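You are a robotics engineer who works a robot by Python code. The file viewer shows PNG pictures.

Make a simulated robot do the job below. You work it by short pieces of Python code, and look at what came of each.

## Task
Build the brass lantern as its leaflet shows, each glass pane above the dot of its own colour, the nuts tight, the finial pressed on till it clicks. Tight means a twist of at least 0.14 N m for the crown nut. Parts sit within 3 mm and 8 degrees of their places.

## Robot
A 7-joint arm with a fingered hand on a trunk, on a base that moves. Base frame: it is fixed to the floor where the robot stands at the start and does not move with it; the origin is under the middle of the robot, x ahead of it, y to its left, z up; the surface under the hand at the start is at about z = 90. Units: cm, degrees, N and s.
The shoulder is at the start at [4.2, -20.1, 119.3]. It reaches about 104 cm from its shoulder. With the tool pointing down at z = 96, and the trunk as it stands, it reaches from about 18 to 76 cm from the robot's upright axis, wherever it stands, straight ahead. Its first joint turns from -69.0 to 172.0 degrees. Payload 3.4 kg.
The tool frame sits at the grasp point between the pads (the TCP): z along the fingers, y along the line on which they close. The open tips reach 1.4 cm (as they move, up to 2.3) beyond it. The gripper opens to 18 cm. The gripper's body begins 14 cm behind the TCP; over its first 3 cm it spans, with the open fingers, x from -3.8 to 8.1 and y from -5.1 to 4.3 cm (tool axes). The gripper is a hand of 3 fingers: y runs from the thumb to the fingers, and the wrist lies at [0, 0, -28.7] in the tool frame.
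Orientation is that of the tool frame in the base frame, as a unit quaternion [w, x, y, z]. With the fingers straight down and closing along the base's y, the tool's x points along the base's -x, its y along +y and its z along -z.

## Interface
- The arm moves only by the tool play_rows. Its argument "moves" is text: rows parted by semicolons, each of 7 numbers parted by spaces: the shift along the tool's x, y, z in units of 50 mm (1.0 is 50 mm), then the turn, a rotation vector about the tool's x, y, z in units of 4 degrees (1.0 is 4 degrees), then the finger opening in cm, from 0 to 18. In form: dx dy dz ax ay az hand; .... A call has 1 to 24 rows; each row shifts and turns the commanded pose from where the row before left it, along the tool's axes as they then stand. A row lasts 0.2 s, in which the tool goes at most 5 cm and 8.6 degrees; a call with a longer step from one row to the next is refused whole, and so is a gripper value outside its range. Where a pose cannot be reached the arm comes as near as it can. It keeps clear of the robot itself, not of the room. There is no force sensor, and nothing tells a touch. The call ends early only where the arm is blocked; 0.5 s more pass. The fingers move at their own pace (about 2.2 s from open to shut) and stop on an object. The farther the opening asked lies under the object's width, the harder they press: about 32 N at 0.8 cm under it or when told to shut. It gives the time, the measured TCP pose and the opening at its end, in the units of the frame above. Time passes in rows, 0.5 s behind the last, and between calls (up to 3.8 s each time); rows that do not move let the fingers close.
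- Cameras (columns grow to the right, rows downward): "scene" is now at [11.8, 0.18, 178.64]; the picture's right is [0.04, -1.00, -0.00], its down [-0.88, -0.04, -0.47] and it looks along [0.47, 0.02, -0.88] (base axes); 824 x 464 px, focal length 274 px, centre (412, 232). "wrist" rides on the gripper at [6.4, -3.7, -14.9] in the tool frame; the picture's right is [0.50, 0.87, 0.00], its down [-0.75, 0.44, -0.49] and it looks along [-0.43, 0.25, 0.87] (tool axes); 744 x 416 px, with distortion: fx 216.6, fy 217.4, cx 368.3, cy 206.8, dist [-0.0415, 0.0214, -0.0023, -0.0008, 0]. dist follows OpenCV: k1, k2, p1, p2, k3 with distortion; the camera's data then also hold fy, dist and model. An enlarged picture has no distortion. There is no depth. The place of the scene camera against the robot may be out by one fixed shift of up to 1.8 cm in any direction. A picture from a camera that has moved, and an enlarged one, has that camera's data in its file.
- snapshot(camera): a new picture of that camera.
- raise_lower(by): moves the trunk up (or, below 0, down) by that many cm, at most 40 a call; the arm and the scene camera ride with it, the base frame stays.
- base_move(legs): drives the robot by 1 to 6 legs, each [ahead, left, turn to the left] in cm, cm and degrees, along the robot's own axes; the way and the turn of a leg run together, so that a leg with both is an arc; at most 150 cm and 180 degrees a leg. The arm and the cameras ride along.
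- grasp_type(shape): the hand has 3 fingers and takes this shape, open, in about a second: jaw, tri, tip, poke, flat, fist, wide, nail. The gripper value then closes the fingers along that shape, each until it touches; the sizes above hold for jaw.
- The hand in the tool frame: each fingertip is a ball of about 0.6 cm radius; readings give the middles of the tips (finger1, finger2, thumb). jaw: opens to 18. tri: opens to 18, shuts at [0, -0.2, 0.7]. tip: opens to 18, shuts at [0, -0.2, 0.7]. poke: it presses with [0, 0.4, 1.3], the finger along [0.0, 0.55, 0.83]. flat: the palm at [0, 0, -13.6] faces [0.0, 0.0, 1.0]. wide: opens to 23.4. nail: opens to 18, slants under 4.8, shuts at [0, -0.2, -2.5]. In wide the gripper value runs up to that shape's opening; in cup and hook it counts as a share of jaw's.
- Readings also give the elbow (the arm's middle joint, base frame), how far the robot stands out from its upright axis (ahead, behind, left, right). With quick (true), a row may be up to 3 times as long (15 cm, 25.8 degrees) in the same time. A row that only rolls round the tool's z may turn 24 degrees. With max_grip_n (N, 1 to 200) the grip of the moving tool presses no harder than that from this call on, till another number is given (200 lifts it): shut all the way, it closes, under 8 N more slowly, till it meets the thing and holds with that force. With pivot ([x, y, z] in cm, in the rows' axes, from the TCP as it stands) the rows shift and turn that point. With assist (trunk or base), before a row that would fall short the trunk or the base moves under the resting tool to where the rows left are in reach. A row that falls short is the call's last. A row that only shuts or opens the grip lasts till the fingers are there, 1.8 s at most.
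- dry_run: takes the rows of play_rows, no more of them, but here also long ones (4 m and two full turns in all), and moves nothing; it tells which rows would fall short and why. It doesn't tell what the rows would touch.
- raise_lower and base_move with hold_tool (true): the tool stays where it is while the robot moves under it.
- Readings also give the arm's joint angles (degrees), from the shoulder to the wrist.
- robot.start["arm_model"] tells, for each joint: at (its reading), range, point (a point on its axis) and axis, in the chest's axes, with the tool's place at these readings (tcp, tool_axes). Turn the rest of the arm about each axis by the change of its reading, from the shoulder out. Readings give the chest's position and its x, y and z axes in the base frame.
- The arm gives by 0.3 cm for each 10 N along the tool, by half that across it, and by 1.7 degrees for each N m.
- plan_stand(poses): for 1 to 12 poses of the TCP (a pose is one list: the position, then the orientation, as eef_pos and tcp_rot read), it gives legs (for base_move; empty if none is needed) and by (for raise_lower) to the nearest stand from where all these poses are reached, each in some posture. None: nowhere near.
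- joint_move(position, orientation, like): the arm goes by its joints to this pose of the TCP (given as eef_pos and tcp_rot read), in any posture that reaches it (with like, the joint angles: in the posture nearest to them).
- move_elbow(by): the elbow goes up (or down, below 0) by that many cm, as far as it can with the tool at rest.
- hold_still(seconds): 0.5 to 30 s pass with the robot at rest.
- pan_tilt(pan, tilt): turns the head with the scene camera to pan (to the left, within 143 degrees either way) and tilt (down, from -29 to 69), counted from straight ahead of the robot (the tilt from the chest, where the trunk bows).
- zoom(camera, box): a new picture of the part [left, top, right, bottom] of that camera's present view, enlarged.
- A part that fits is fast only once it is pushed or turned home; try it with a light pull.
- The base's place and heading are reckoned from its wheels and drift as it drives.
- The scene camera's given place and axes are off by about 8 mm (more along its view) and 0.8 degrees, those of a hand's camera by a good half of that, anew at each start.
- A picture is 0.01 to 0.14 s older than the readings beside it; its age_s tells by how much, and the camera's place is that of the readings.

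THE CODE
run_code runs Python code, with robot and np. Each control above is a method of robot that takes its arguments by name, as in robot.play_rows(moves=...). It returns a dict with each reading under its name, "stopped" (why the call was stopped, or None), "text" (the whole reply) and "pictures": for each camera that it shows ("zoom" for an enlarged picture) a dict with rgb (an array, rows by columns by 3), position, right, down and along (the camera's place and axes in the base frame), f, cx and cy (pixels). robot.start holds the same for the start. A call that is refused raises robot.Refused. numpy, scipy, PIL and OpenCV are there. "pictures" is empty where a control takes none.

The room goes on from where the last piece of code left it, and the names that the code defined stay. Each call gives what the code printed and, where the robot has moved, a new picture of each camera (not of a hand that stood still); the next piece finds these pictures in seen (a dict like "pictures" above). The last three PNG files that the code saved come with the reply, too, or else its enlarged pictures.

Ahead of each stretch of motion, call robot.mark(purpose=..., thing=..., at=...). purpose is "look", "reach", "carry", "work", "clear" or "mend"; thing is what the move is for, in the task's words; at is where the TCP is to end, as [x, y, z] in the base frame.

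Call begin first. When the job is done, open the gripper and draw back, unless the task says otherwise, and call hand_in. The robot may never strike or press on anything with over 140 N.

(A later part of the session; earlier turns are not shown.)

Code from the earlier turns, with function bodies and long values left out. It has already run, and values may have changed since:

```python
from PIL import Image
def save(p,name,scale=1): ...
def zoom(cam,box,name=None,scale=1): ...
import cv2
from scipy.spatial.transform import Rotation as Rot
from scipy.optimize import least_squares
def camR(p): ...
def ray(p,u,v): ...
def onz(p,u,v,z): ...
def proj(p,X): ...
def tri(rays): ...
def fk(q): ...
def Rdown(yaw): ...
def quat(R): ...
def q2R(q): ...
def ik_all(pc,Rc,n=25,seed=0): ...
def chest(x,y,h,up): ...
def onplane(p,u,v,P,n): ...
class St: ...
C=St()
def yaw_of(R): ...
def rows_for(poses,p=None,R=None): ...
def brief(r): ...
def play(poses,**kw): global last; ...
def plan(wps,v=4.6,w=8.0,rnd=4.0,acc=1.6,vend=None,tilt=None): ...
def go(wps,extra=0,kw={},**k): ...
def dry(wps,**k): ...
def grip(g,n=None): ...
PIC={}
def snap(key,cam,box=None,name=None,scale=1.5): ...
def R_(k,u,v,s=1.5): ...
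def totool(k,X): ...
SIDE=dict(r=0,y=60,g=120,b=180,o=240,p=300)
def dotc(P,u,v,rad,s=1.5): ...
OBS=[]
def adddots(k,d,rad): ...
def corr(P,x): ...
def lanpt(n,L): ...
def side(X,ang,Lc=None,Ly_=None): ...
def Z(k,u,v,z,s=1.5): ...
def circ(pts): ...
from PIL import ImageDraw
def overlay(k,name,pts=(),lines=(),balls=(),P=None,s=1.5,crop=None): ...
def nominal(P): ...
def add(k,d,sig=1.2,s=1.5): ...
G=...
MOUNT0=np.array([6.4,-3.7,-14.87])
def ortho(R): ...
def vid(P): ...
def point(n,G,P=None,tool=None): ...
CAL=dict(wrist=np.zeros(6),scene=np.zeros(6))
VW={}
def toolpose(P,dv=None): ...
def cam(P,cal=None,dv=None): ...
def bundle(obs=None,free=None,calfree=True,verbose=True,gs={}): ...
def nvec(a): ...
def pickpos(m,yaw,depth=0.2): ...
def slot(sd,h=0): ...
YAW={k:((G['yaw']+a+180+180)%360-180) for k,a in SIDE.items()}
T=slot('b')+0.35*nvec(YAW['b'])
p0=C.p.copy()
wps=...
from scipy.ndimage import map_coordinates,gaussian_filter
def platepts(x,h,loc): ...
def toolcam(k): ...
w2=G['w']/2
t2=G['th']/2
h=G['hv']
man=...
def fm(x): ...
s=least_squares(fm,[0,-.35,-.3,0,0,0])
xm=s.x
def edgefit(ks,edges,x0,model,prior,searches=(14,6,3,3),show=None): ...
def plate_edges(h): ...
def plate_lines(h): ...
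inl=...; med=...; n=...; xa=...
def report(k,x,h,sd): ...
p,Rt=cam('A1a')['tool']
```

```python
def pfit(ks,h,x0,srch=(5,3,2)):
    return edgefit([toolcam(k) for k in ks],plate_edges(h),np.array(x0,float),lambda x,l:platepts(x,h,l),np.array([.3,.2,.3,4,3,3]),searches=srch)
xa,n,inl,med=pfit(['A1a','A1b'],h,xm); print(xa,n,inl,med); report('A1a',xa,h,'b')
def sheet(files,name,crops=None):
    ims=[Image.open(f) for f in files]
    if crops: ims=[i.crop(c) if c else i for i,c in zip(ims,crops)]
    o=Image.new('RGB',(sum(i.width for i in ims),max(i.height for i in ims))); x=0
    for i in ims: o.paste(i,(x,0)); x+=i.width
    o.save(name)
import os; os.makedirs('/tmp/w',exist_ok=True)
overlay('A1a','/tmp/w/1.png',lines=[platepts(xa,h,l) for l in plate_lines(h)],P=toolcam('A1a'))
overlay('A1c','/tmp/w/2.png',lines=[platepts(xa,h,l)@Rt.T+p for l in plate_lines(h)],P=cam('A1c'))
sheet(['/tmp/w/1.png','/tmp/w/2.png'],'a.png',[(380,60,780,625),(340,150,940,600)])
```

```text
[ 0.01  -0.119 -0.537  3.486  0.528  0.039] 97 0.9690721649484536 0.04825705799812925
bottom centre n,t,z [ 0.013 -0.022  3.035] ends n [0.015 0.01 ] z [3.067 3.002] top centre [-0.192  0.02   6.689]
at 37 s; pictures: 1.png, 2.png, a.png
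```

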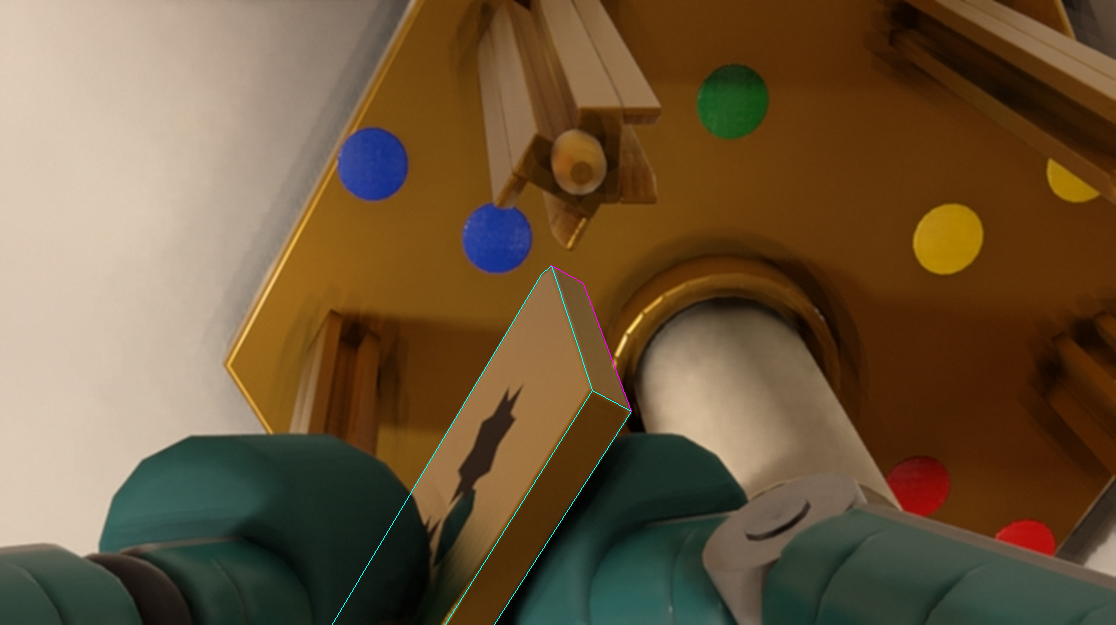

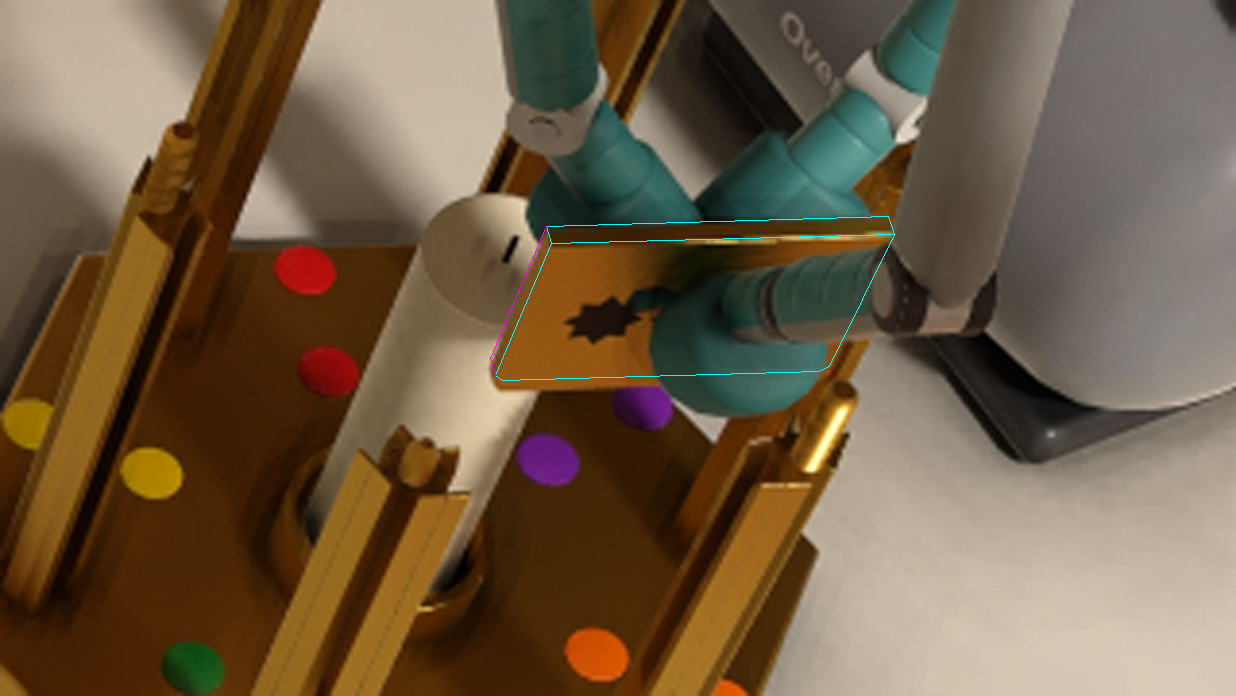

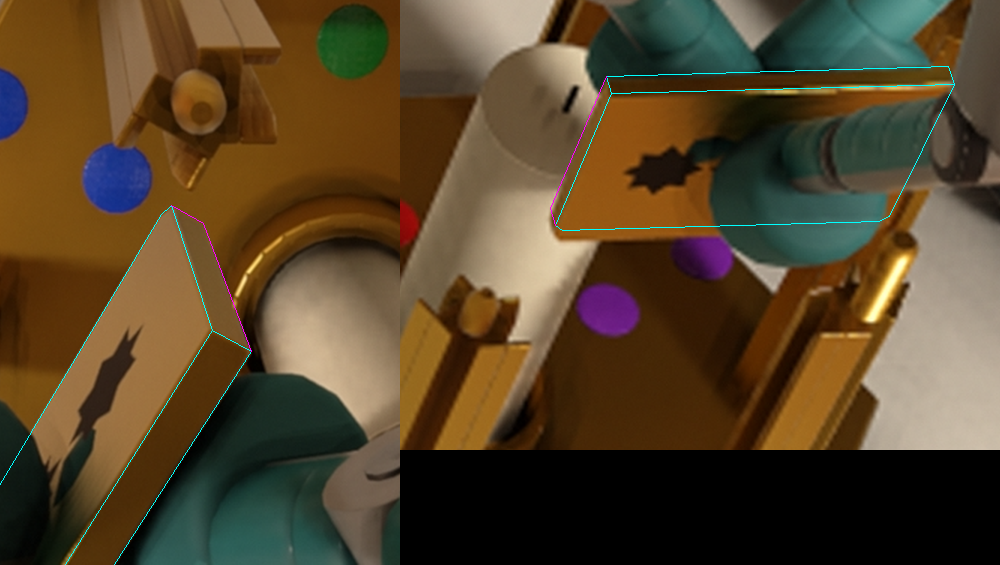

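```python
HV=G['hv']+0.17; HP=G['hp']+0.17
def ovl(k,pts=(),lines=(),P=None,s=1.5,crop=None):
    P=cam(k) if P is None else P
    im=Image.fromarray(np.asarray(P['rgb']).astype(np.uint8)); im=im.resize((int(im.width*s),int(im.height*s)),Image.LANCZOS); d=ImageDraw.Draw(im)
    for X in pts:
        u,v=proj(P,X)[0]*s; d.line([u-3,v,u+3,v],fill=(0,255,255)); d.line([u,v-3,u,v+3],fill=(0,255,255))
    for Ls,col in lines: d.line([tuple(x) for x in proj(P,Ls)*s],fill=col)
    return im.crop(crop) if crop else im
def sheet(ims,name='a.png'):
    o=Image.new('RGB',(sum(i.width for i in ims),max(i.height for i in ims))); x=0
    for i in ims: o.paste(i,(x,0)); x+=i.width
    o.save(name)
def groove_lines(sd):
    out=[]
    for sg in '+-':
        for lv in 'oi': out.append(([point('P:%s:%s:%s:e:t'%(sd,sg,lv),G),point('P:%s:%s:%s:k:t'%(sd,sg,lv),G)],(255,0,255)))
        out.append(([point('P:%s:%s:o:k:t'%(sd,sg),G),point('P:%s:%s:i:k:t'%(sd,sg),G)],(255,0,255)))
    return out
xa,n,inl,med=pfit(['A1a','A1b'],HV,xa); print(xa,n,inl,med); Wp,loc=report('A1a',xa,HV,'b')
def shift_for(loc,sd,zt,nb=0.):
    nn=nvec(G['yaw']+SIDE[sd]); tt=np.array([-nn[1],nn[0],0]); b=loc[:2].mean(0)
    return (nb-b[0])*nn-b[1]*tt+np.array([0,0,zt-b[2]])
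d=shift_for(loc,'b',0.45,0.04); print(d)
r=go([(C.p+d,None,None)],v=1.2,acc=0.8,vend=0.5)
snap('A2a','wrist',[335,108,435,198]); snap('A2b','wrist',[320,175,400,230]); snap('A2c','scene',[470,200,530,245])
def autodots(k,names,maxe=0.35,verbose=False):
    Q=cam(k); got=[]
    for n in names:
        X=lanpt(n,G); uv=proj(Q,X)[0]; rad=0.5*Q['f']/((X-Q['position'])@Q['along'])*(0.93 if Q['cam']=='scene' else 1)
        if not(rad*1.5<uv[0]<Q['rgb'].shape[1]-rad*1.5 and rad*1.5<uv[1]<Q['rgb'].shape[0]-rad*1.5): continue
        try: c,e,ab=dotc(Q,uv[0],uv[1],rad,1)
        except Exception: continue
        px=np.asarray(Q['rgb'])[int(c[1]),int(c[0])].astype(float) if 0<c[0]<Q['rgb'].shape[1] and 0<c[1]<Q['rgb'].shape[0] else None
        if px is None or e>maxe or np.linalg.norm(c-uv)>0.5*rad or not(1.45<min(ab)/rad and max(ab)/rad<2.6): continue
        OBS.append((k,n,c,0.7)); got.append(n)
    return got
ALLD=[a+b for a in 'rygbop' for b in 'io']
def viewfit(ks):
    obs=[o for o in OBS if o[0] in ks]; s=bundle(obs,free=[],calfree=False,verbose=False); return s
print(autodots('A2a',['go','gi','bo','bi','yi']),autodots('A2c',['ro','ri','oi','bi','bo','gi','go','yi']))
viewfit(['A2a','A2c']); print(VW[vid(PIC['A2a'])])
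xa,n,inl,med=pfit(['A2a','A2b'],HV,xa); print(xa,n,inl,med); Wp,loc=report('A2a',xa,HV,'b')
def wl(k,x,h):
    p,Rt=cam(k)['tool']; return [(platepts(x,h,l)@Rt.T+p,(0,255,255)) for l in plate_lines(h)]
sheet([ovl('A2a',lines=wl('A2a',xa,HV)+groove_lines('b'),s=2.2,crop=(480,150,1000,800)),ovl('A2c',lines=wl('A2a',xa,HV)+groove_lines('b'),s=2,crop=(600,100,1250,750))])
```

```text
[-0.002 -0.11  -0.495  3.013  0.037  0.247] 97 0.9896907216494846 0.04263893470070858
bottom centre n,t,z [-0.019  0.021  2.822] ends n [-0.026 -0.011] z [2.83  2.814] top centre [-0.201  0.033  6.648]
[-0.053  0.033 -2.372]
t 38.1 pos [57.05, -37.11, 107.34] err [-0.09  0.04  0.11] rot err [ 0.14 -0.18 -0.08] yaw -12.34 gap 0.31 stop None
  q [86.9, 109.9, -85.0, 102.4, 91.2, -91.3, 30.9] elbow [19.63, -37.86, 135.45] tips [[0.41, 0.27, 0.62], [-0.45, 0.24, 0.69], [-0.01, -0.81, 0.62]]
['go', 'gi', 'bo', 'yi'] ['go']
[ 0.017  0.011  0.048  0.01  -0.025 -0.034]
[-0.006 -0.106 -0.482  3.022 -0.157  0.326] 104 0.9807692307692307 0.10664321987669162
bottom centre n,t,z [ 0.109 -0.075  0.523] ends n [0.088 0.131] z [0.524 0.522] top centre [-0.085 -0.072  4.348]
at 38 s; pictures: scene, wrist, a.png
```

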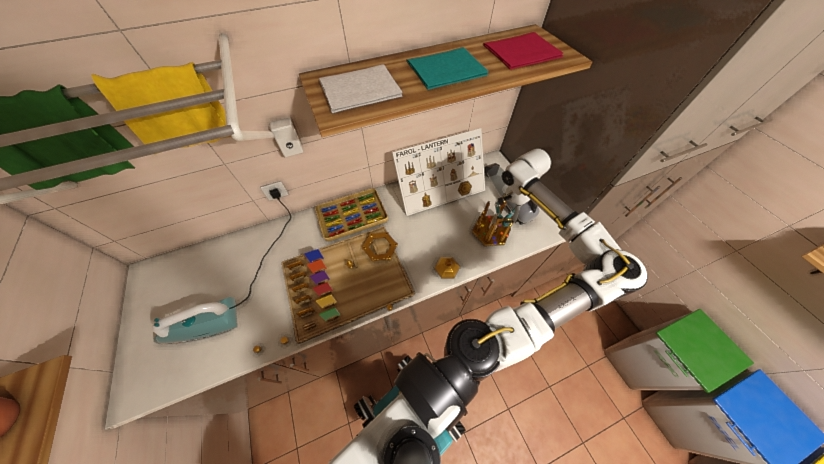

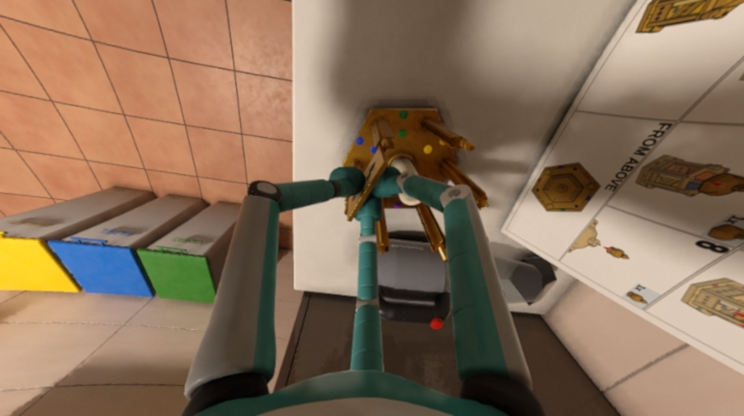

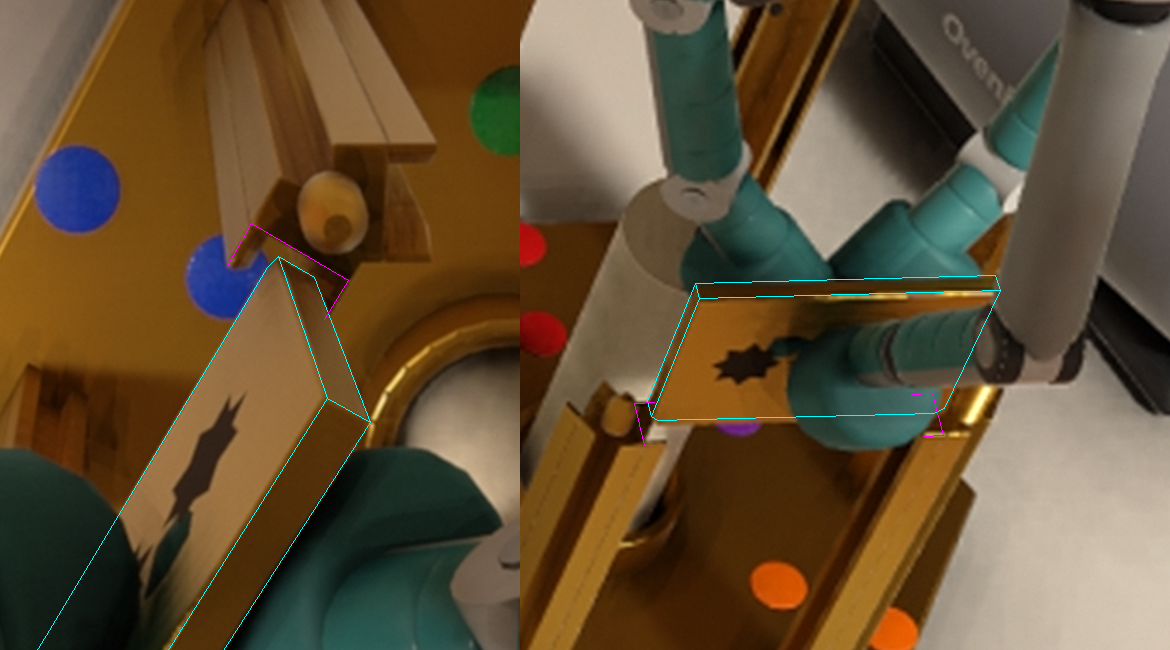

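```python
nn=nvec(G['yaw']+SIDE['b']); tt=np.array([-nn[1],nn[0],0])
p1=C.p+0.06*tt
r=go([(p1+[0,0,-1.3],None,None)],v=0.5,acc=0.4)
if abs(r['eef_pos'][2]-C.p[2])<0.35:
    r=go([(p1+[0,0,-5.2],None,None)],v=1.0,acc=0.6)
snap('A3a','wrist',[310,100,450,230],'a.png'); snap('A3c','scene',[465,195,535,252],'b.png')
```

```text
t 39.2 pos [56.96, -37.16, 106.18] err [-0.17  0.05  0.25] rot err [ 0.14 -0.18 -0.08] yaw -12.34 gap 0.31 stop None
  q [87.0, 109.9, -86.7, 102.3, 90.9, -89.7, 30.7] elbow [19.62, -38.04, 135.13] tips [[0.41, 0.27, 0.62], [-0.45, 0.24, 0.69], [-0.01, -0.81, 0.62]]
t 40.7 pos [57.01, -37.15, 102.23] err [-0.12  0.06  0.2 ] rot err [ 0.14 -0.18 -0.08] yaw -12.34 gap 0.34 stop None
  q [84.9, 109.5, -91.0, 101.9, 90.3, -83.4, 30.7] elbow [19.97, -38.2, 135.09] tips [[0.41, 0.27, 0.62], [-0.45, 0.24, 0.69], [-0.01, -0.81, 0.62]]
at 41 s; pictures: scene, wrist, a.png, b.png
```

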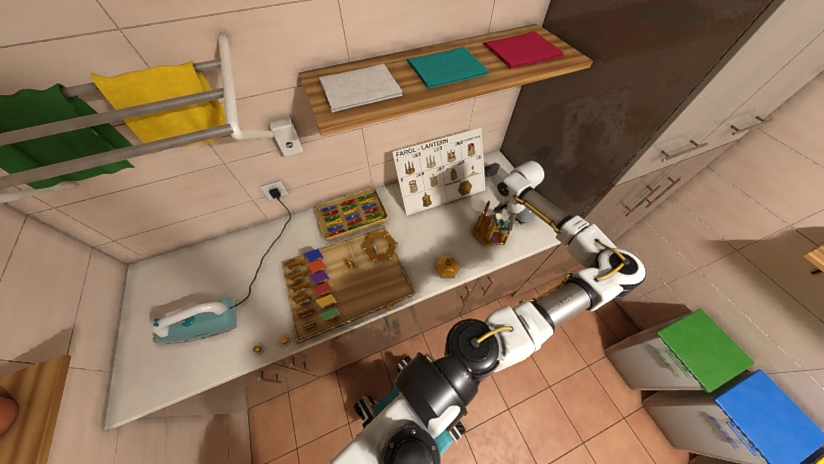

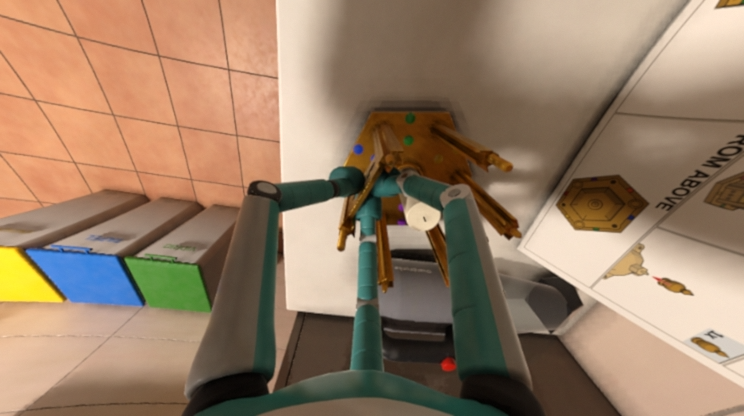

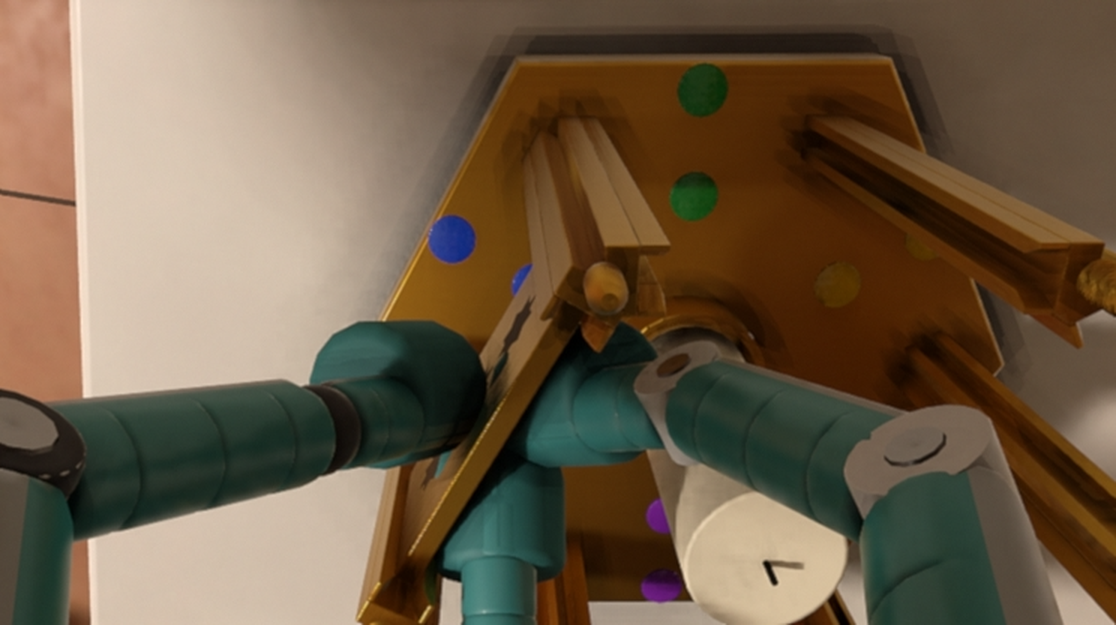

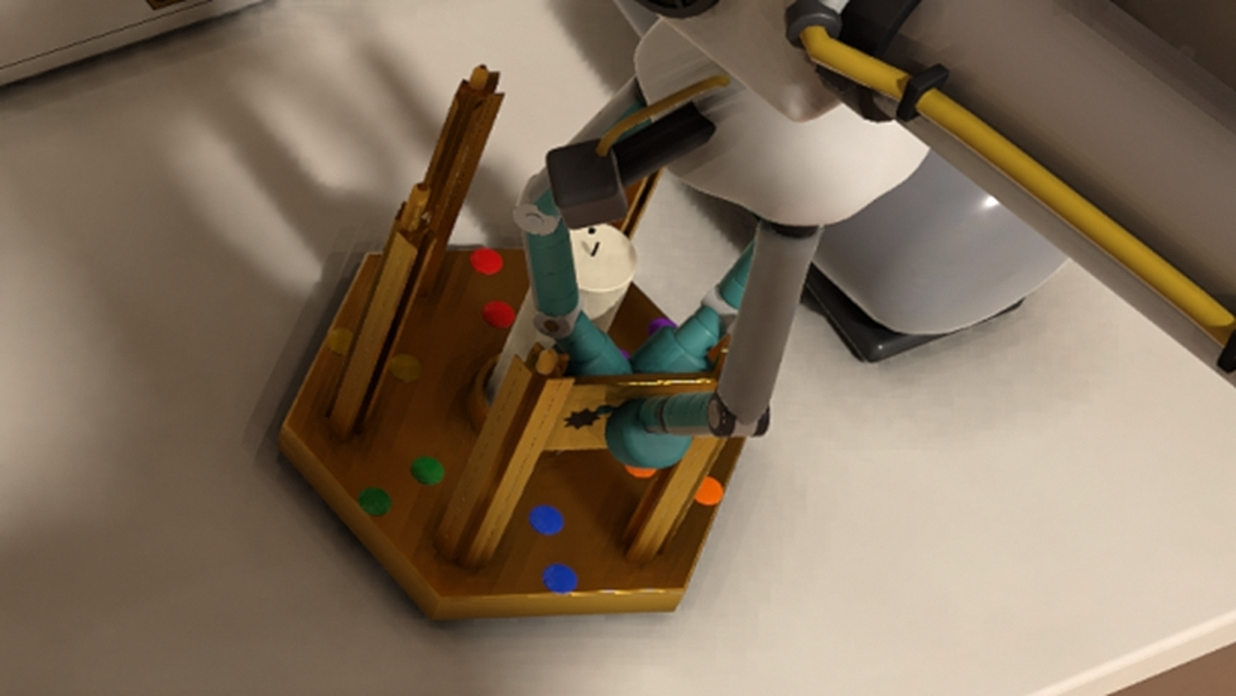

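```python
p1=C.p-0.07*nn
r=go([(p1+[0,0,-2.6],None,None)],v=1.0,acc=0.6)
if abs(r['eef_pos'][2]-C.p[2])<0.4:
    r=go([([p1[0],p1[1],94.65],None,None)],v=1.3,acc=0.7,vend=0.35)
snap('A4a','wrist',[300,100,470,250],'a.png'); snap('A4c','scene',[465,195,535,252],'b.png')
```

```text
t 41.8 pos [56.95, -37.03, 99.5] err [-0.25  0.19  0.07] rot err [ 0.14 -0.18 -0.08] yaw -12.34 gap 0.34 stop None
  q [83.4, 108.9, -94.0, 101.4, 89.9, -79.0, 30.8] elbow [20.32, -38.27, 135.47] tips [[0.41, 0.27, 0.62], [-0.45, 0.24, 0.69], [-0.01, -0.81, 0.62]]
t 43.3 pos [57.11, -37.09, 94.91] err [-0.09  0.13  0.26] rot err [ 0.14 -0.18 -0.08] yaw -12.34 gap 0.37 stop None
  q [82.8, 107.0, -100.4, 99.7, 89.0, -72.2, 31.0] elbow [21.4, -37.7, 135.09] tips [[0.48, 0.26, 0.6], [-0.45, 0.24, 0.69], [-0.01, -0.81, 0.62]]
at 43 s; pictures: scene, wrist, a.png, b.png
```

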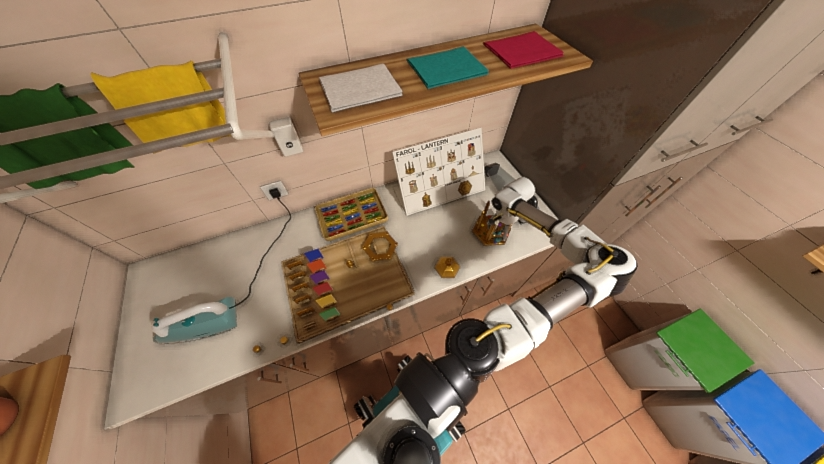

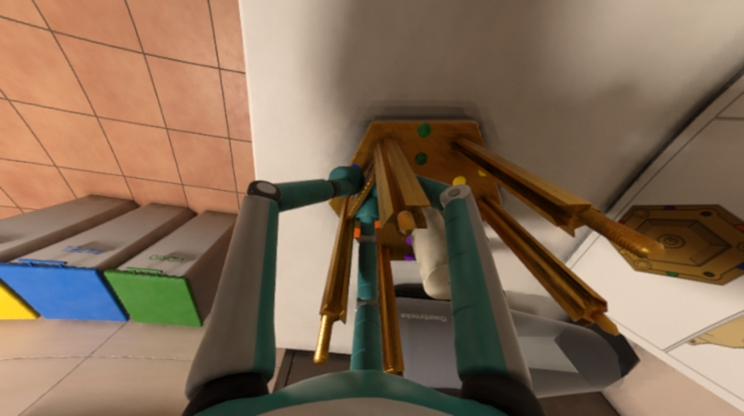

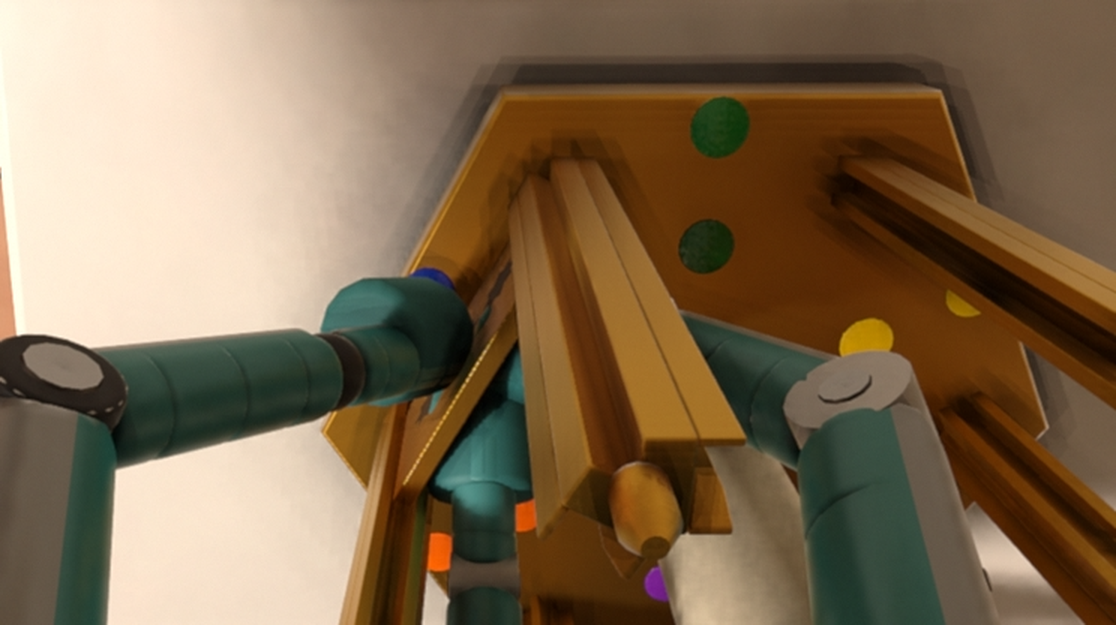

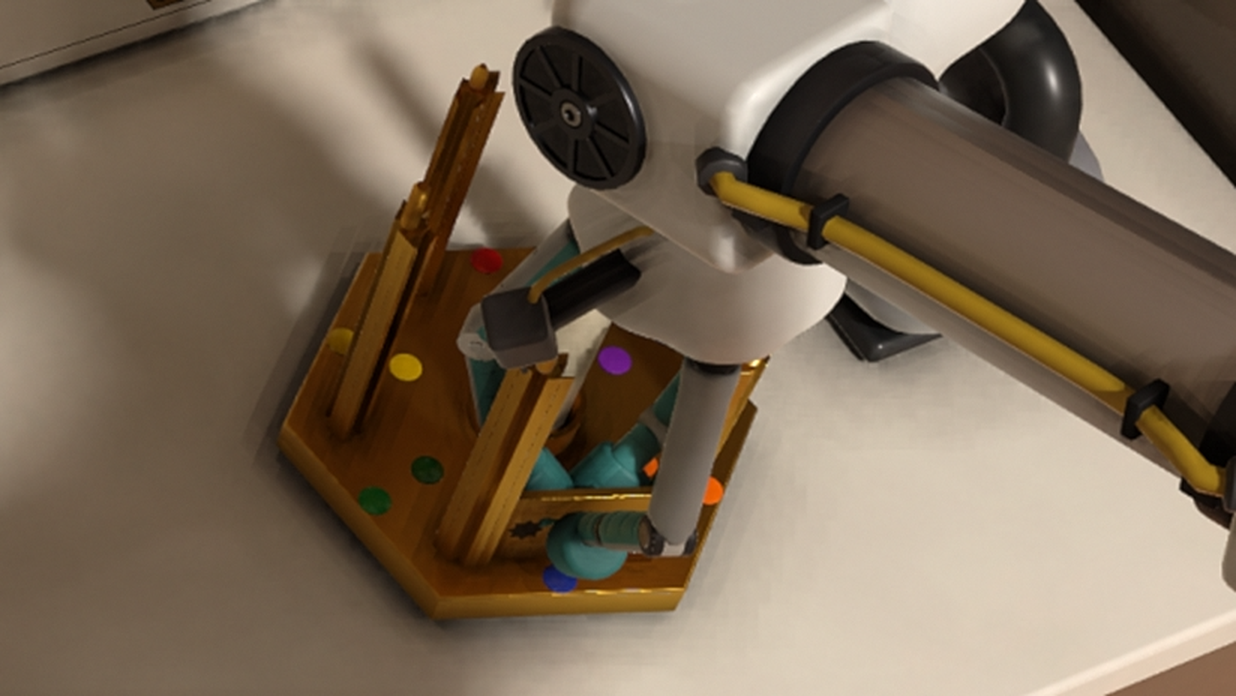

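```python
add('A4a',{'K:150':(655,546),'P:g:+:o:e:t':(746,440),'P:g:+:i:e:t':(732,533),'P:b:-:o:e:t':(540,537)},1.5); print(autodots('A4a',['go','gi']))
s=bundle(verbose=False); print({k:round(float(G[k]),3) for k in list(G)[:19]},CAL)
YAW={k:((G['yaw']+a+360)%360-180) for k,a in SIDE.items()}
RACKOFF=np.array([0.08,0.16,0.15]); LOFF=np.array([-0.08,0.05,0.12]); XIN=xa.copy()
def NT(sd):
    nn=nvec(G['yaw']+SIDE[sd]); return nn,np.array([-nn[1],nn[0],0])
def hof(m): return HV if m[0]=='v' else HP
def release(thing):
    robot.mark(purpose='clear',thing=thing,at=[C.p[0],C.p[1],108])
    return play([(C.p+[0,0,0.05],C.R,1.5),(C.p+[0,0,0.1],C.R,1.5)])
def fetch(m,yaw,thing,zup=108.5):
    yy=G[m+'a']*0.3+9.1*0.7+(yaw-9); tp=pickpos(m,yy,0.3)-RACKOFF-0.08*nvec(yy)
    robot.mark(purpose='reach',thing=thing,at=list(tp))
    y0=C.yaw; a=np.array([C.p[0],C.p[1],zup+2.5]); b=np.array([tp[0],tp[1],103.5 if m[0]=='v' else 105]); mid=(a+b)/2; mid[0]=max(mid[0],55) if tp[0]<55 else min(mid[0],58); mid[2]=109.5
    wps=[(a,y0,1.5),(mid,(y0+yy)/2,1.6),(b,yy,1.6),(tp,yy,1.6)]
    r=go(wps,rnd=[2.5,15,3.5],v=4.9,acc=1.5,vend=0.8)
    if r['stopped'] or np.abs(np.array(r['eef_pos'])-C.p).max()>0.55: raise Exception('off')
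    r=grip(0,12)
    if not 0.18<r['finger_gap']<0.7: raise Exception('no grip')
    snap(m+'_at','wrist',[290,110,560,340]); snap(m+'_g','wrist',[330,140,410,225])
def carry(m,sd,thing):
    h=hof(m); nn,tt=NT(sd); T=slot(sd)-0.33*nn-LOFF; T[2]=G['z']+G['H']+2.8+h-0.5-LOFF[2]
    robot.mark(purpose='carry',thing=thing,at=[T[0],T[1],G['z']+(HV if m[0]=='v' else HV+HP)-0.5])
    p0=C.p.copy(); y0=C.yaw; top=98.3+h+1.5 if m[0]=='v' else 98.3+h+1.2
    a=np.array([p0[0],p0[1],top+2.5]); b=T+[0,0,1.6]; mid=(a+b)/2; mid[0]=max(mid[0],55) if p0[0]<55 else min(mid[0],58); mid[2]=min(b[2],111.5)
    r=go([(p0+[0,0,2],None,None),(a,y0,None),(mid,(y0+YAW[sd])/2,None),(b,YAW[sd],None),(T,YAW[sd],None)],rnd=[1,3,15,1.5],v=4.9,acc=1.3)
    if r['stopped']: raise Exception('stopped')
CNT=[0]
def look(m,sd,multi=True,show=True):
    global XIN
    CNT[0]+=1; k='%s_%d'%(m,CNT[0]); h=hof(m)
    snap(k+'a','wrist',[335,105,435,198]); snap(k+'b','wrist',[320,175,400,230]); snap(k+'w','wrist',[310,85,470,225])
    p,Rt=toolpose(PIC[k+'a']); uv=proj(cam(PIC['A2c']|{'f':273.5,'cx':412.,'cy':232.}),p+[0,0,-h])[0]
    snap(k+'c','scene',[uv[0]-28,uv[1]-22,uv[0]+28,uv[1]+18])
    g=autodots(k+'w',ALLD); g2=autodots(k+'c',ALLD)
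    if len(g)>=2: viewfit([k+'w',k+'c'])
    rng=np.random.default_rng(1); best=None
    for i in range(14 if multi else 1):
        x0=XIN+(rng.normal(0,1,6)*[.13,.07,.12,1.3,.6,.7] if i else 0)
        try: o=pfit([k+'a',k+'b'],h,x0,(10,5,3,2) if multi else (5,3,2))
        except Exception as e: continue
        if best is None or o[1]*o[2]>best[1]*best[2]: best=o
    x=best[0]; print(k,'dots',g,g2,'view',VW.get(vid(PIC[k+'a'])),'\n  fit',x,best[1:]); Wp,loc=report(k+'a',x,h,sd); XIN=x
    print('  true-cmd',cam(k+'a')['tool'][0]-C.p)
    if show: sheet([ovl(k+'a',lines=wl(k+'a',x,h)+groove_lines(sd),s=1.6,crop=(250,0,800,665)),ovl(k+'c',lines=wl(k+'a',x,h)+groove_lines(sd),s=1.4,crop=(250,0,900,650))])
    return k,x,loc,best[1]*best[2]
release('vent panel 1'); fetch('v2',9,'vent panel 2'); carry('v2','g','vent panel 2')
k,x,loc,sc=look('v2','g')
```

```text
['go', 'gi']
{'x': 62.6, 'y': -38.366, 'z': 91.473, 'yaw': -12.279, 'ri': 4.496, 'ro': 6.947, 'ap': 5.889, 'hw': 0.493, 'te': 2.515, 'tk': 2.913, 'H': 12.104, 'Rk': 6.81, 'Hs': 14.218, 'Hp': 13.002, 'w': 5.675, 'th': 0.362, 'hv': 3.657, 'hp': 7.717, 'z0': 90.489} {'wrist': array([ 0.066,  0.454, -0.396,  0.547, -0.026,  0.142]), 'scene': array([ 0.102,  1.097, -0.91 ,  0.706,  0.248,  0.199])}
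t 44.7 pos [57.31, -37.0, 94.77] err [0.11 0.22 0.02] rot err [ 0.14 -0.18 -0.08] yaw -12.34 gap 1.61 stop None
  q [82.7, 106.9, -100.5, 99.6, 89.0, -71.9, 31.0] elbow [21.8, -37.71, 134.79] tips [[1.1, 0.61, 0.71], [-1.11, 0.54, 0.7], [-0.01, -1.46, 0.7]]
t 51.1 pos [45.6, 44.16, 93.78] err [0.15 0.13 0.08] rot err [ 0.1  -0.24 -0.11] yaw 9.08 gap 1.83 stop None
  q [77.4, 18.0, -93.1, 103.3, 76.0, -86.1, 103.1] elbow [49.0, 7.7, 126.11] tips [[1.22, 0.61, 0.8], [-1.17, 0.66, 0.66], [-0.01, -1.46, 0.7]]
t 52.4 pos [45.58, 44.16, 93.77] err [0.13 0.13 0.07] rot err [ 0.1  -0.24 -0.11] yaw 9.08 gap 0.47 stop None
  q [77.4, 18.0, -93.2, 103.4, 76.0, -86.1, 103.1] elbow [49.0, 7.7, 126.11] tips [[0.32, 0.27, 0.72], [-0.54, 0.42, 0.68], [0.0, -0.92, 0.63]]
t 57.3 pos [60.8, -32.93, 109.69] err [-0.19  0.19  0.1 ] rot err [ 0.28 -0.3  -0.  ] yaw -72.28 gap 0.55 stop None
  q [85.8, 103.4, -79.5, 100.5, 91.9, -95.5, 95.4] elbow [23.6, -37.24, 135.25] tips [[0.29, 0.34, 0.61], [-0.52, 0.33, 0.58], [0.0, -0.72, 0.65]]
v2_1 dots ['yi'] [] view None 
  fit [ 0.008 -0.157 -0.572  1.092  0.481  1.012] (104, 0.9903846153846154, 0.4220550240192622)
bottom centre n,t,z [ 0.051 -0.037  2.851] ends n [0.    0.101] z [2.887 2.814] top centre [-0.034  0.014  6.68 ]
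  true-cmd [-0.142  0.178  0.097]
at 57 s; pictures: scene, wrist, a.png
```

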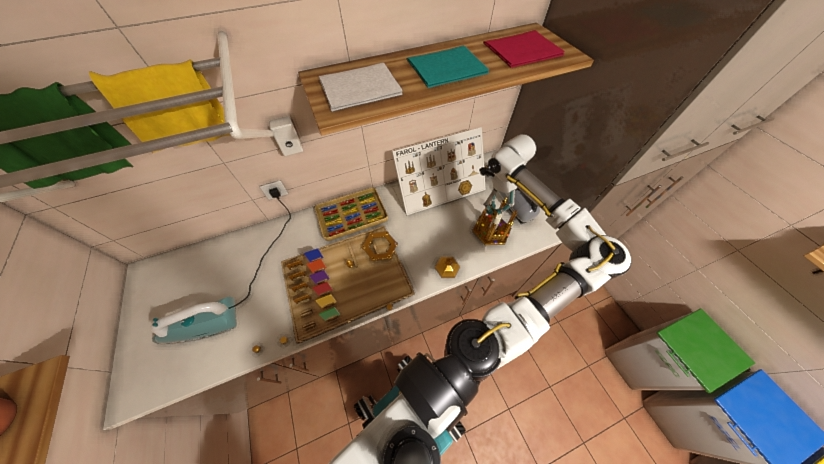

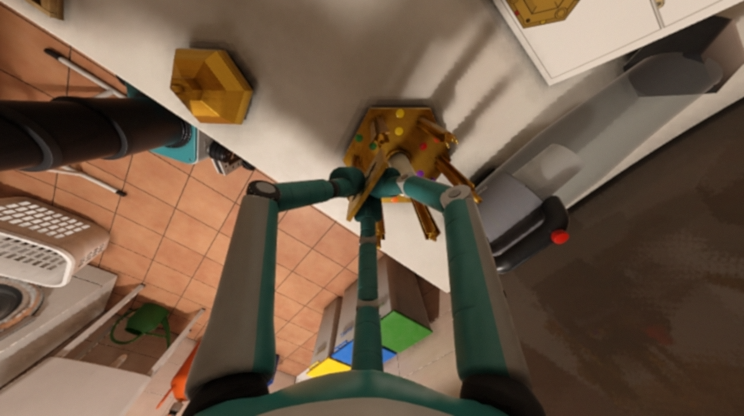

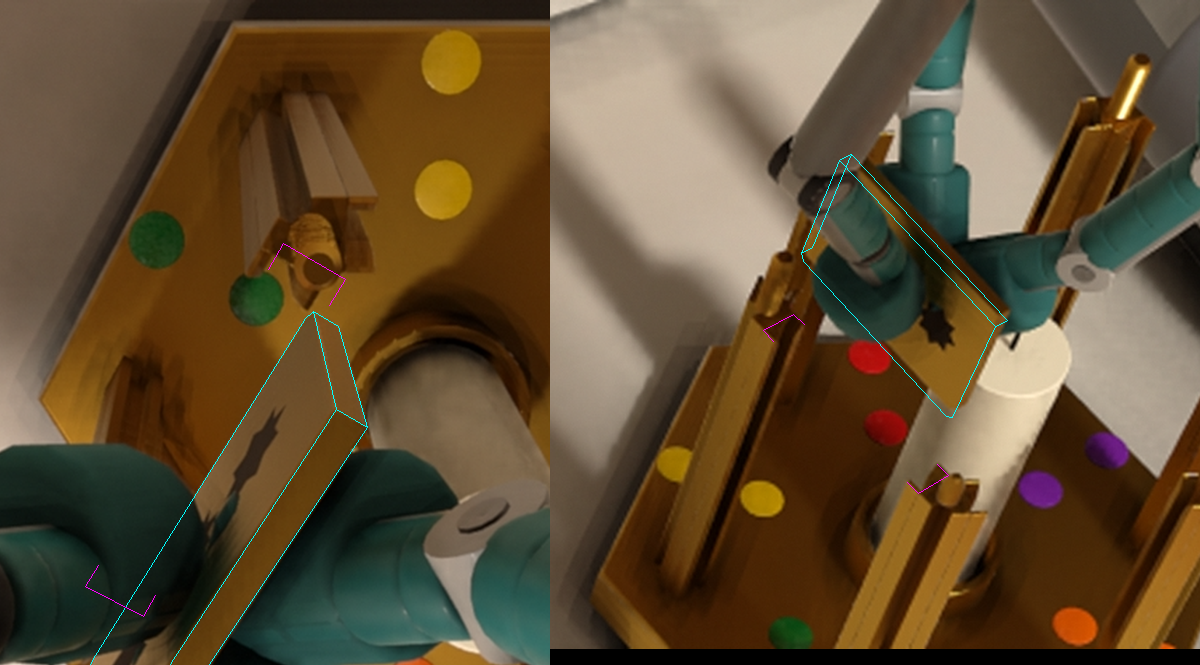

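```python
HUE=dict(r=0,y=48,g=130,b=232,o=17,p=282)
def finddot(Q,n,uv,rad,win):
    im=np.asarray(Q['rgb']).astype(np.uint8); hsv=cv2.cvtColor(cv2.GaussianBlur(im,(0,0),1.0).astype(np.float32)/255,cv2.COLOR_RGB2HSV)
    dh=np.abs((hsv[...,0]-HUE[n[0]]+180)%360-180); tol=dict(r=12,y=7.5,g=45,b=25,o=8,p=28)[n[0]]
    m=((dh<tol)&(hsv[...,1]>0.45)).astype(np.float32)
    R=int(rad*1.6)+1; yy,xx=np.mgrid[-R:R+1,-R:R+1]; rr=np.hypot(xx,yy); K=(rr<0.85*rad)/np.sum(rr<0.85*rad)-((rr>1.2*rad)&(rr<1.6*rad))/np.sum((rr>1.2*rad)&(rr<1.6*rad))
    sc=cv2.filter2D(m,-1,K.astype(np.float32)); Y,X=np.mgrid[:m.shape[0],:m.shape[1]]; sc[np.hypot(X-uv[0],Y-uv[1])>win]=-1
    i=np.unravel_index(np.argmax(sc),sc.shape); return np.array([i[1]+.5,i[0]+.5]),sc[i]
def autodots(k,names,maxe=0.35,win=2.0,keep=True):
    Q=cam(k); got={}
    if keep: OBS[:]=[o for o in OBS if not(o[0]==k and o[1] in ALLD)]
    for n in names:
        X=lanpt(n,G); uv=proj(Q,X)[0]; rad=0.5*Q['f']/((X-Q['position'])@Q['along'])*(0.93 if Q['cam']=='scene' else 1)
        if not(rad*1.5<uv[0]<Q['rgb'].shape[1]-rad*1.5 and rad*1.5<uv[1]<Q['rgb'].shape[0]-rad*1.5): continue
        u1,sc=finddot(Q,n,uv,rad,win*rad)
        if sc<0.55: continue
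        try: c,e,ab=dotc(Q,u1[0],u1[1],rad,1)
        except Exception: continue
        if e>maxe or np.linalg.norm(c-u1)>0.4*rad or not(1.45<min(ab)/rad and max(ab)/rad<2.6): continue
        if keep: OBS.append((k,n,c,0.7))
        got[n]=(onz(Q,*c,G['z'])-X)[:2].round(2).tolist()
    return got
print('wrist',autodots(k+'w',ALLD,keep=False))
snap('S6','scene',[462,190,532,252],'a.png')
for kk in ['S6',k+'c','A4c','A3c','A1s','L5s','L4s','L2s2']: print(kk,autodots(kk,ALLD,keep=False))
```

```text
wrist {'ri': [-0.26, 0.15], 'yi': [-0.26, 0.13], 'gi': [-0.26, 0.13], 'go': [-0.25, 0.14], 'oo': [-0.25, 0.16], 'pi': [-0.19, 0.2]}
S6 {'gi': [0.0, -0.0], 'go': [-0.01, 0.01], 'oi': [0.05, 0.07]}
v2_1c {}
A4c {'ro': [-0.02, -0.03], 'gi': [-0.02, -0.01], 'go': [-0.02, -0.01]}
A3c {'gi': [-0.02, -0.03], 'go': [-0.02, -0.01]}
A1s {'ro': [-0.02, 0.0], 'yo': [0.1, 0.13], 'gi': [-0.02, -0.01], 'go': [-0.01, -0.0], 'oi': [0.07, 0.06], 'oo': [-0.08, -0.19]}
L5s {'yo': [0.12, 0.1], 'gi': [-0.01, -0.02], 'oi': [0.06, 0.07], 'oo': [-0.13, -0.14]}
L4s {'ri': [0.04, -0.0], 'yo': [0.13, 0.1], 'gi': [-0.01, -0.01], 'go': [-0.01, 0.01], 'oi': [0.08, 0.07]}
L2s2 {'ri': [-0.01, -0.0], 'ro': [-0.0, 0.0], 'gi': [-0.01, -0.01], 'go': [-0.01, 0.0], 'oi': [-0.02, -0.03]}
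at 57 s; pictures: a.png
```

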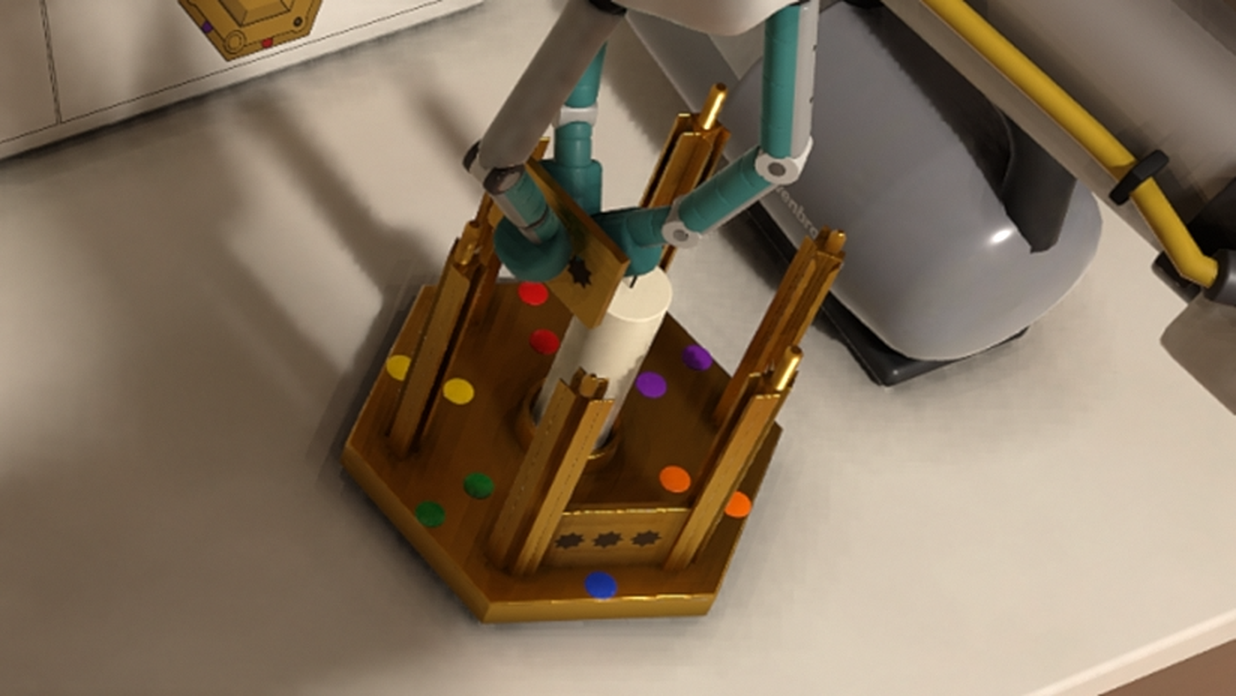

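```python
print(autodots(k+'a',['yo','yi','go','gi'],maxe=0.6),autodots(k+'w',['yo','yi','go','gi','ri']))
add(k+'a',{'K:90':((317+250)*1.5/1.6,270*1.5/1.6),'P:y:+:o:e:t':((376+250)*1.5/1.6,196*1.5/1.6),'P:y:+:i:e:t':((373+250)*1.5/1.6,272*1.5/1.6),'P:g:-:o:e:t':((248+250)*1.5/1.6,277*1.5/1.6)},1.5)
s=bundle(verbose=False); print({k_:round(float(G[k_]),3) for k_ in list(G)[:19]},CAL)
for v in VW:
    if v[0]=='wrist':
        P=[p for p in PIC.values() if vid(p)==v][0]; p,Rt=toolpose(P)
        print(v,VW[v],'true-cmd',p-P['cmd'][0],'true-read',p-P['tcp'],'true-cam',p-(P['position']-Rt@MOUNT0))
x,n,inl,med=pfit([k+'a',k+'b'],HV,XIN); print(x,n,inl,med); Wp,loc=report(k+'a',x,HV,'g')
sheet([ovl(k+'a',lines=wl(k+'a',x,HV)+groove_lines('g'),s=1.6,crop=(250,0,800,665)),ovl(k+'c',lines=wl(k+'a',x,HV)+groove_lines('g'),s=1.4,crop=(250,0,900,650))])
```

```text
{'yi': [-0.26, 0.15], 'go': [-0.26, 0.15], 'gi': [-0.26, 0.14]} {'yi': [-0.26, 0.13], 'go': [-0.25, 0.14], 'gi': [-0.26, 0.13], 'ri': [-0.26, 0.15]}
{'x': 62.541, 'y': -38.224, 'z': 91.766, 'yaw': -12.212, 'ri': 4.488, 'ro': 6.936, 'ap': 5.879, 'hw': 0.492, 'te': 2.512, 'tk': 2.909, 'H': 12.082, 'Rk': 6.798, 'Hs': 14.202, 'Hp': 12.98, 'w': 5.685, 'th': 0.363, 'hv': 3.655, 'hp': 7.731, 'z0': 90.677} {'wrist': array([ 0.071,  0.473, -0.67 ,  0.544, -0.015,  0.095]), 'scene': array([ 0.141,  1.02 , -1.061,  0.692,  0.197,  0.149])}
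('wrist', 11.5) [-0.032  0.016 -0.016  0.008  0.013  0.005] true-cmd [ 0.137  0.081 -0.014] true-read [-0.073  0.131  0.006] true-cam [ 0.012 -0.102 -0.036]
('wrist', 14.5) [ 0.035 -0.024 -0.014 -0.031 -0.043 -0.005] true-cmd [0.066 0.058 0.197] true-read [ 0.056  0.038 -0.023] true-cam [ 0.002 -0.077 -0.009]
('wrist', 19.0) [-0.038 -0.055  0.     0.059  0.093 -0.023] true-cmd [-0.13   0.101 -0.005] true-read [-0.11  -0.149 -0.025] true-cam [0.061 0.026 0.037]
('wrist', 20.9) [-0.009  0.032 -0.052  0.11   0.026 -0.007] true-cmd [-0.091  0.02   0.053] true-read [-0.021  0.06  -0.047] true-cam [ 0.011 -0.025 -0.043]
('wrist', 22.6) [-0.003  0.054  0.019  0.01  -0.062 -0.022] true-cmd [-0.034  0.148  0.487] true-read [0.016 0.058 0.027] true-cam [-0.037  0.049  0.009]
('wrist', 28.9) [-0.008 -0.015  0.018 -0.034 -0.035  0.027] true-cmd [-0.021  0.19   0.25 ] true-read [0.009 0.07  0.12 ] true-cam [-0.036 -0.093 -0.09 ]
('wrist', 37.0) [-0.053  0.031  0.013  0.018 -0.06   0.08 ] true-cmd [-0.061 -0.02   0.094] true-read [-0.007  0.045  0.024] true-cam [-0.124  0.009  0.002]
('wrist', 38.1) [-0.002  0.019  0.038  0.012 -0.012 -0.02 ] true-cmd [-0.1    0.082  0.174] true-read [-0.009  0.041  0.062] true-cam [ 0.003 -0.006  0.016]
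('wrist', 43.3) [-0.001  0.031 -0.027 -0.021 -0.002 -0.007] true-cmd [-0.065  0.164  0.297] true-read [0.022 0.03  0.037] true-cam [-0.023  0.039 -0.093]
('wrist', 57.3) [ 0.133 -0.098  0.018  0.009  0.06  -0.035] true-cmd [-0.008  0.079  0.114] true-read [ 0.18  -0.112  0.012] true-cam [ 0.105 -0.091  0.019]
[ 0.099 -0.202 -0.79   1.129  0.509  0.979] 104 0.9807692307692307 0.3459096275375394
bottom centre n,t,z [-0.179 -0.242  2.815] ends n [-0.233 -0.126] z [2.851 2.78 ] top centre [-0.269 -0.193  6.644]
at 57 s; pictures: a.png
```

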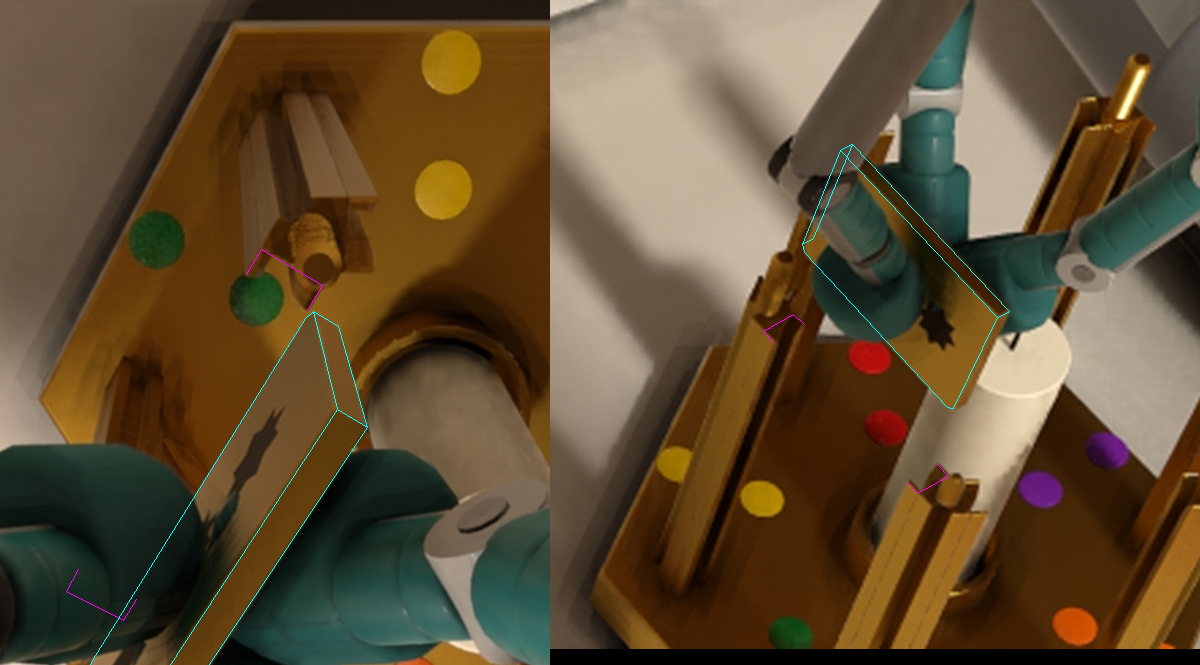

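```python
XIN=x; LOFF=np.array([-0.07,0.08,0.12]); YAW={k_:((G['yaw']+a+360)%360-180) for k_,a in SIDE.items()}
def dyaw(loc): return float(np.degrees((loc[1,0]-loc[0,0])/(loc[1,1]-loc[0,1])))
def approach(m,sd,loc):
    d=shift_for(loc,sd,0.5,0.0); print('shift',d,'dyaw',round(dyaw(loc),2))
    go([(C.p+d*[1,1,0.2],C.yaw+dyaw(loc),None),(C.p+d,C.yaw+dyaw(loc),None)],v=1.2,acc=0.7,vend=0.5,rnd=0.3)
    return look(m,sd,multi=False)
k,x,loc,sc=approach('v2','g',loc)
```

```text
shift [-0.286  0.097 -2.315] dyaw 1.08
t 58.6 pos [60.69, -32.82, 107.36] err [-0.01  0.2   0.09] rot err [ 0.26 -0.19 -0.16] yaw -71.36 gap 0.55 stop None
  q [84.1, 104.0, -81.9, 101.4, 91.7, -91.5, 94.6] elbow [23.81, -37.39, 135.21] tips [[0.29, 0.34, 0.61], [-0.52, 0.33, 0.58], [0.0, -0.72, 0.65]]
v2_2 dots {'ri': [-0.09, 0.05], 'yi': [-0.09, 0.03], 'gi': [-0.08, 0.03], 'go': [-0.08, 0.05], 'oo': [-0.09, 0.05]} {'gi': [0.0, -0.02], 'go': [-0.0, -0.01]} view [ 0.076 -0.03   0.015 -0.02  -0.034  0.019] 
  fit [ 0.102 -0.207 -0.809  1.167  0.778  0.972] (104, 0.9807692307692307, 0.41624138548647804)
bottom centre n,t,z [ 0.053 -0.108  0.458] ends n [0.049 0.057] z [0.507 0.409] top centre [-0.031 -0.042  4.287]
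  true-cmd [0.064 0.155 0.054]
at 59 s; pictures: scene, wrist, a.png
```

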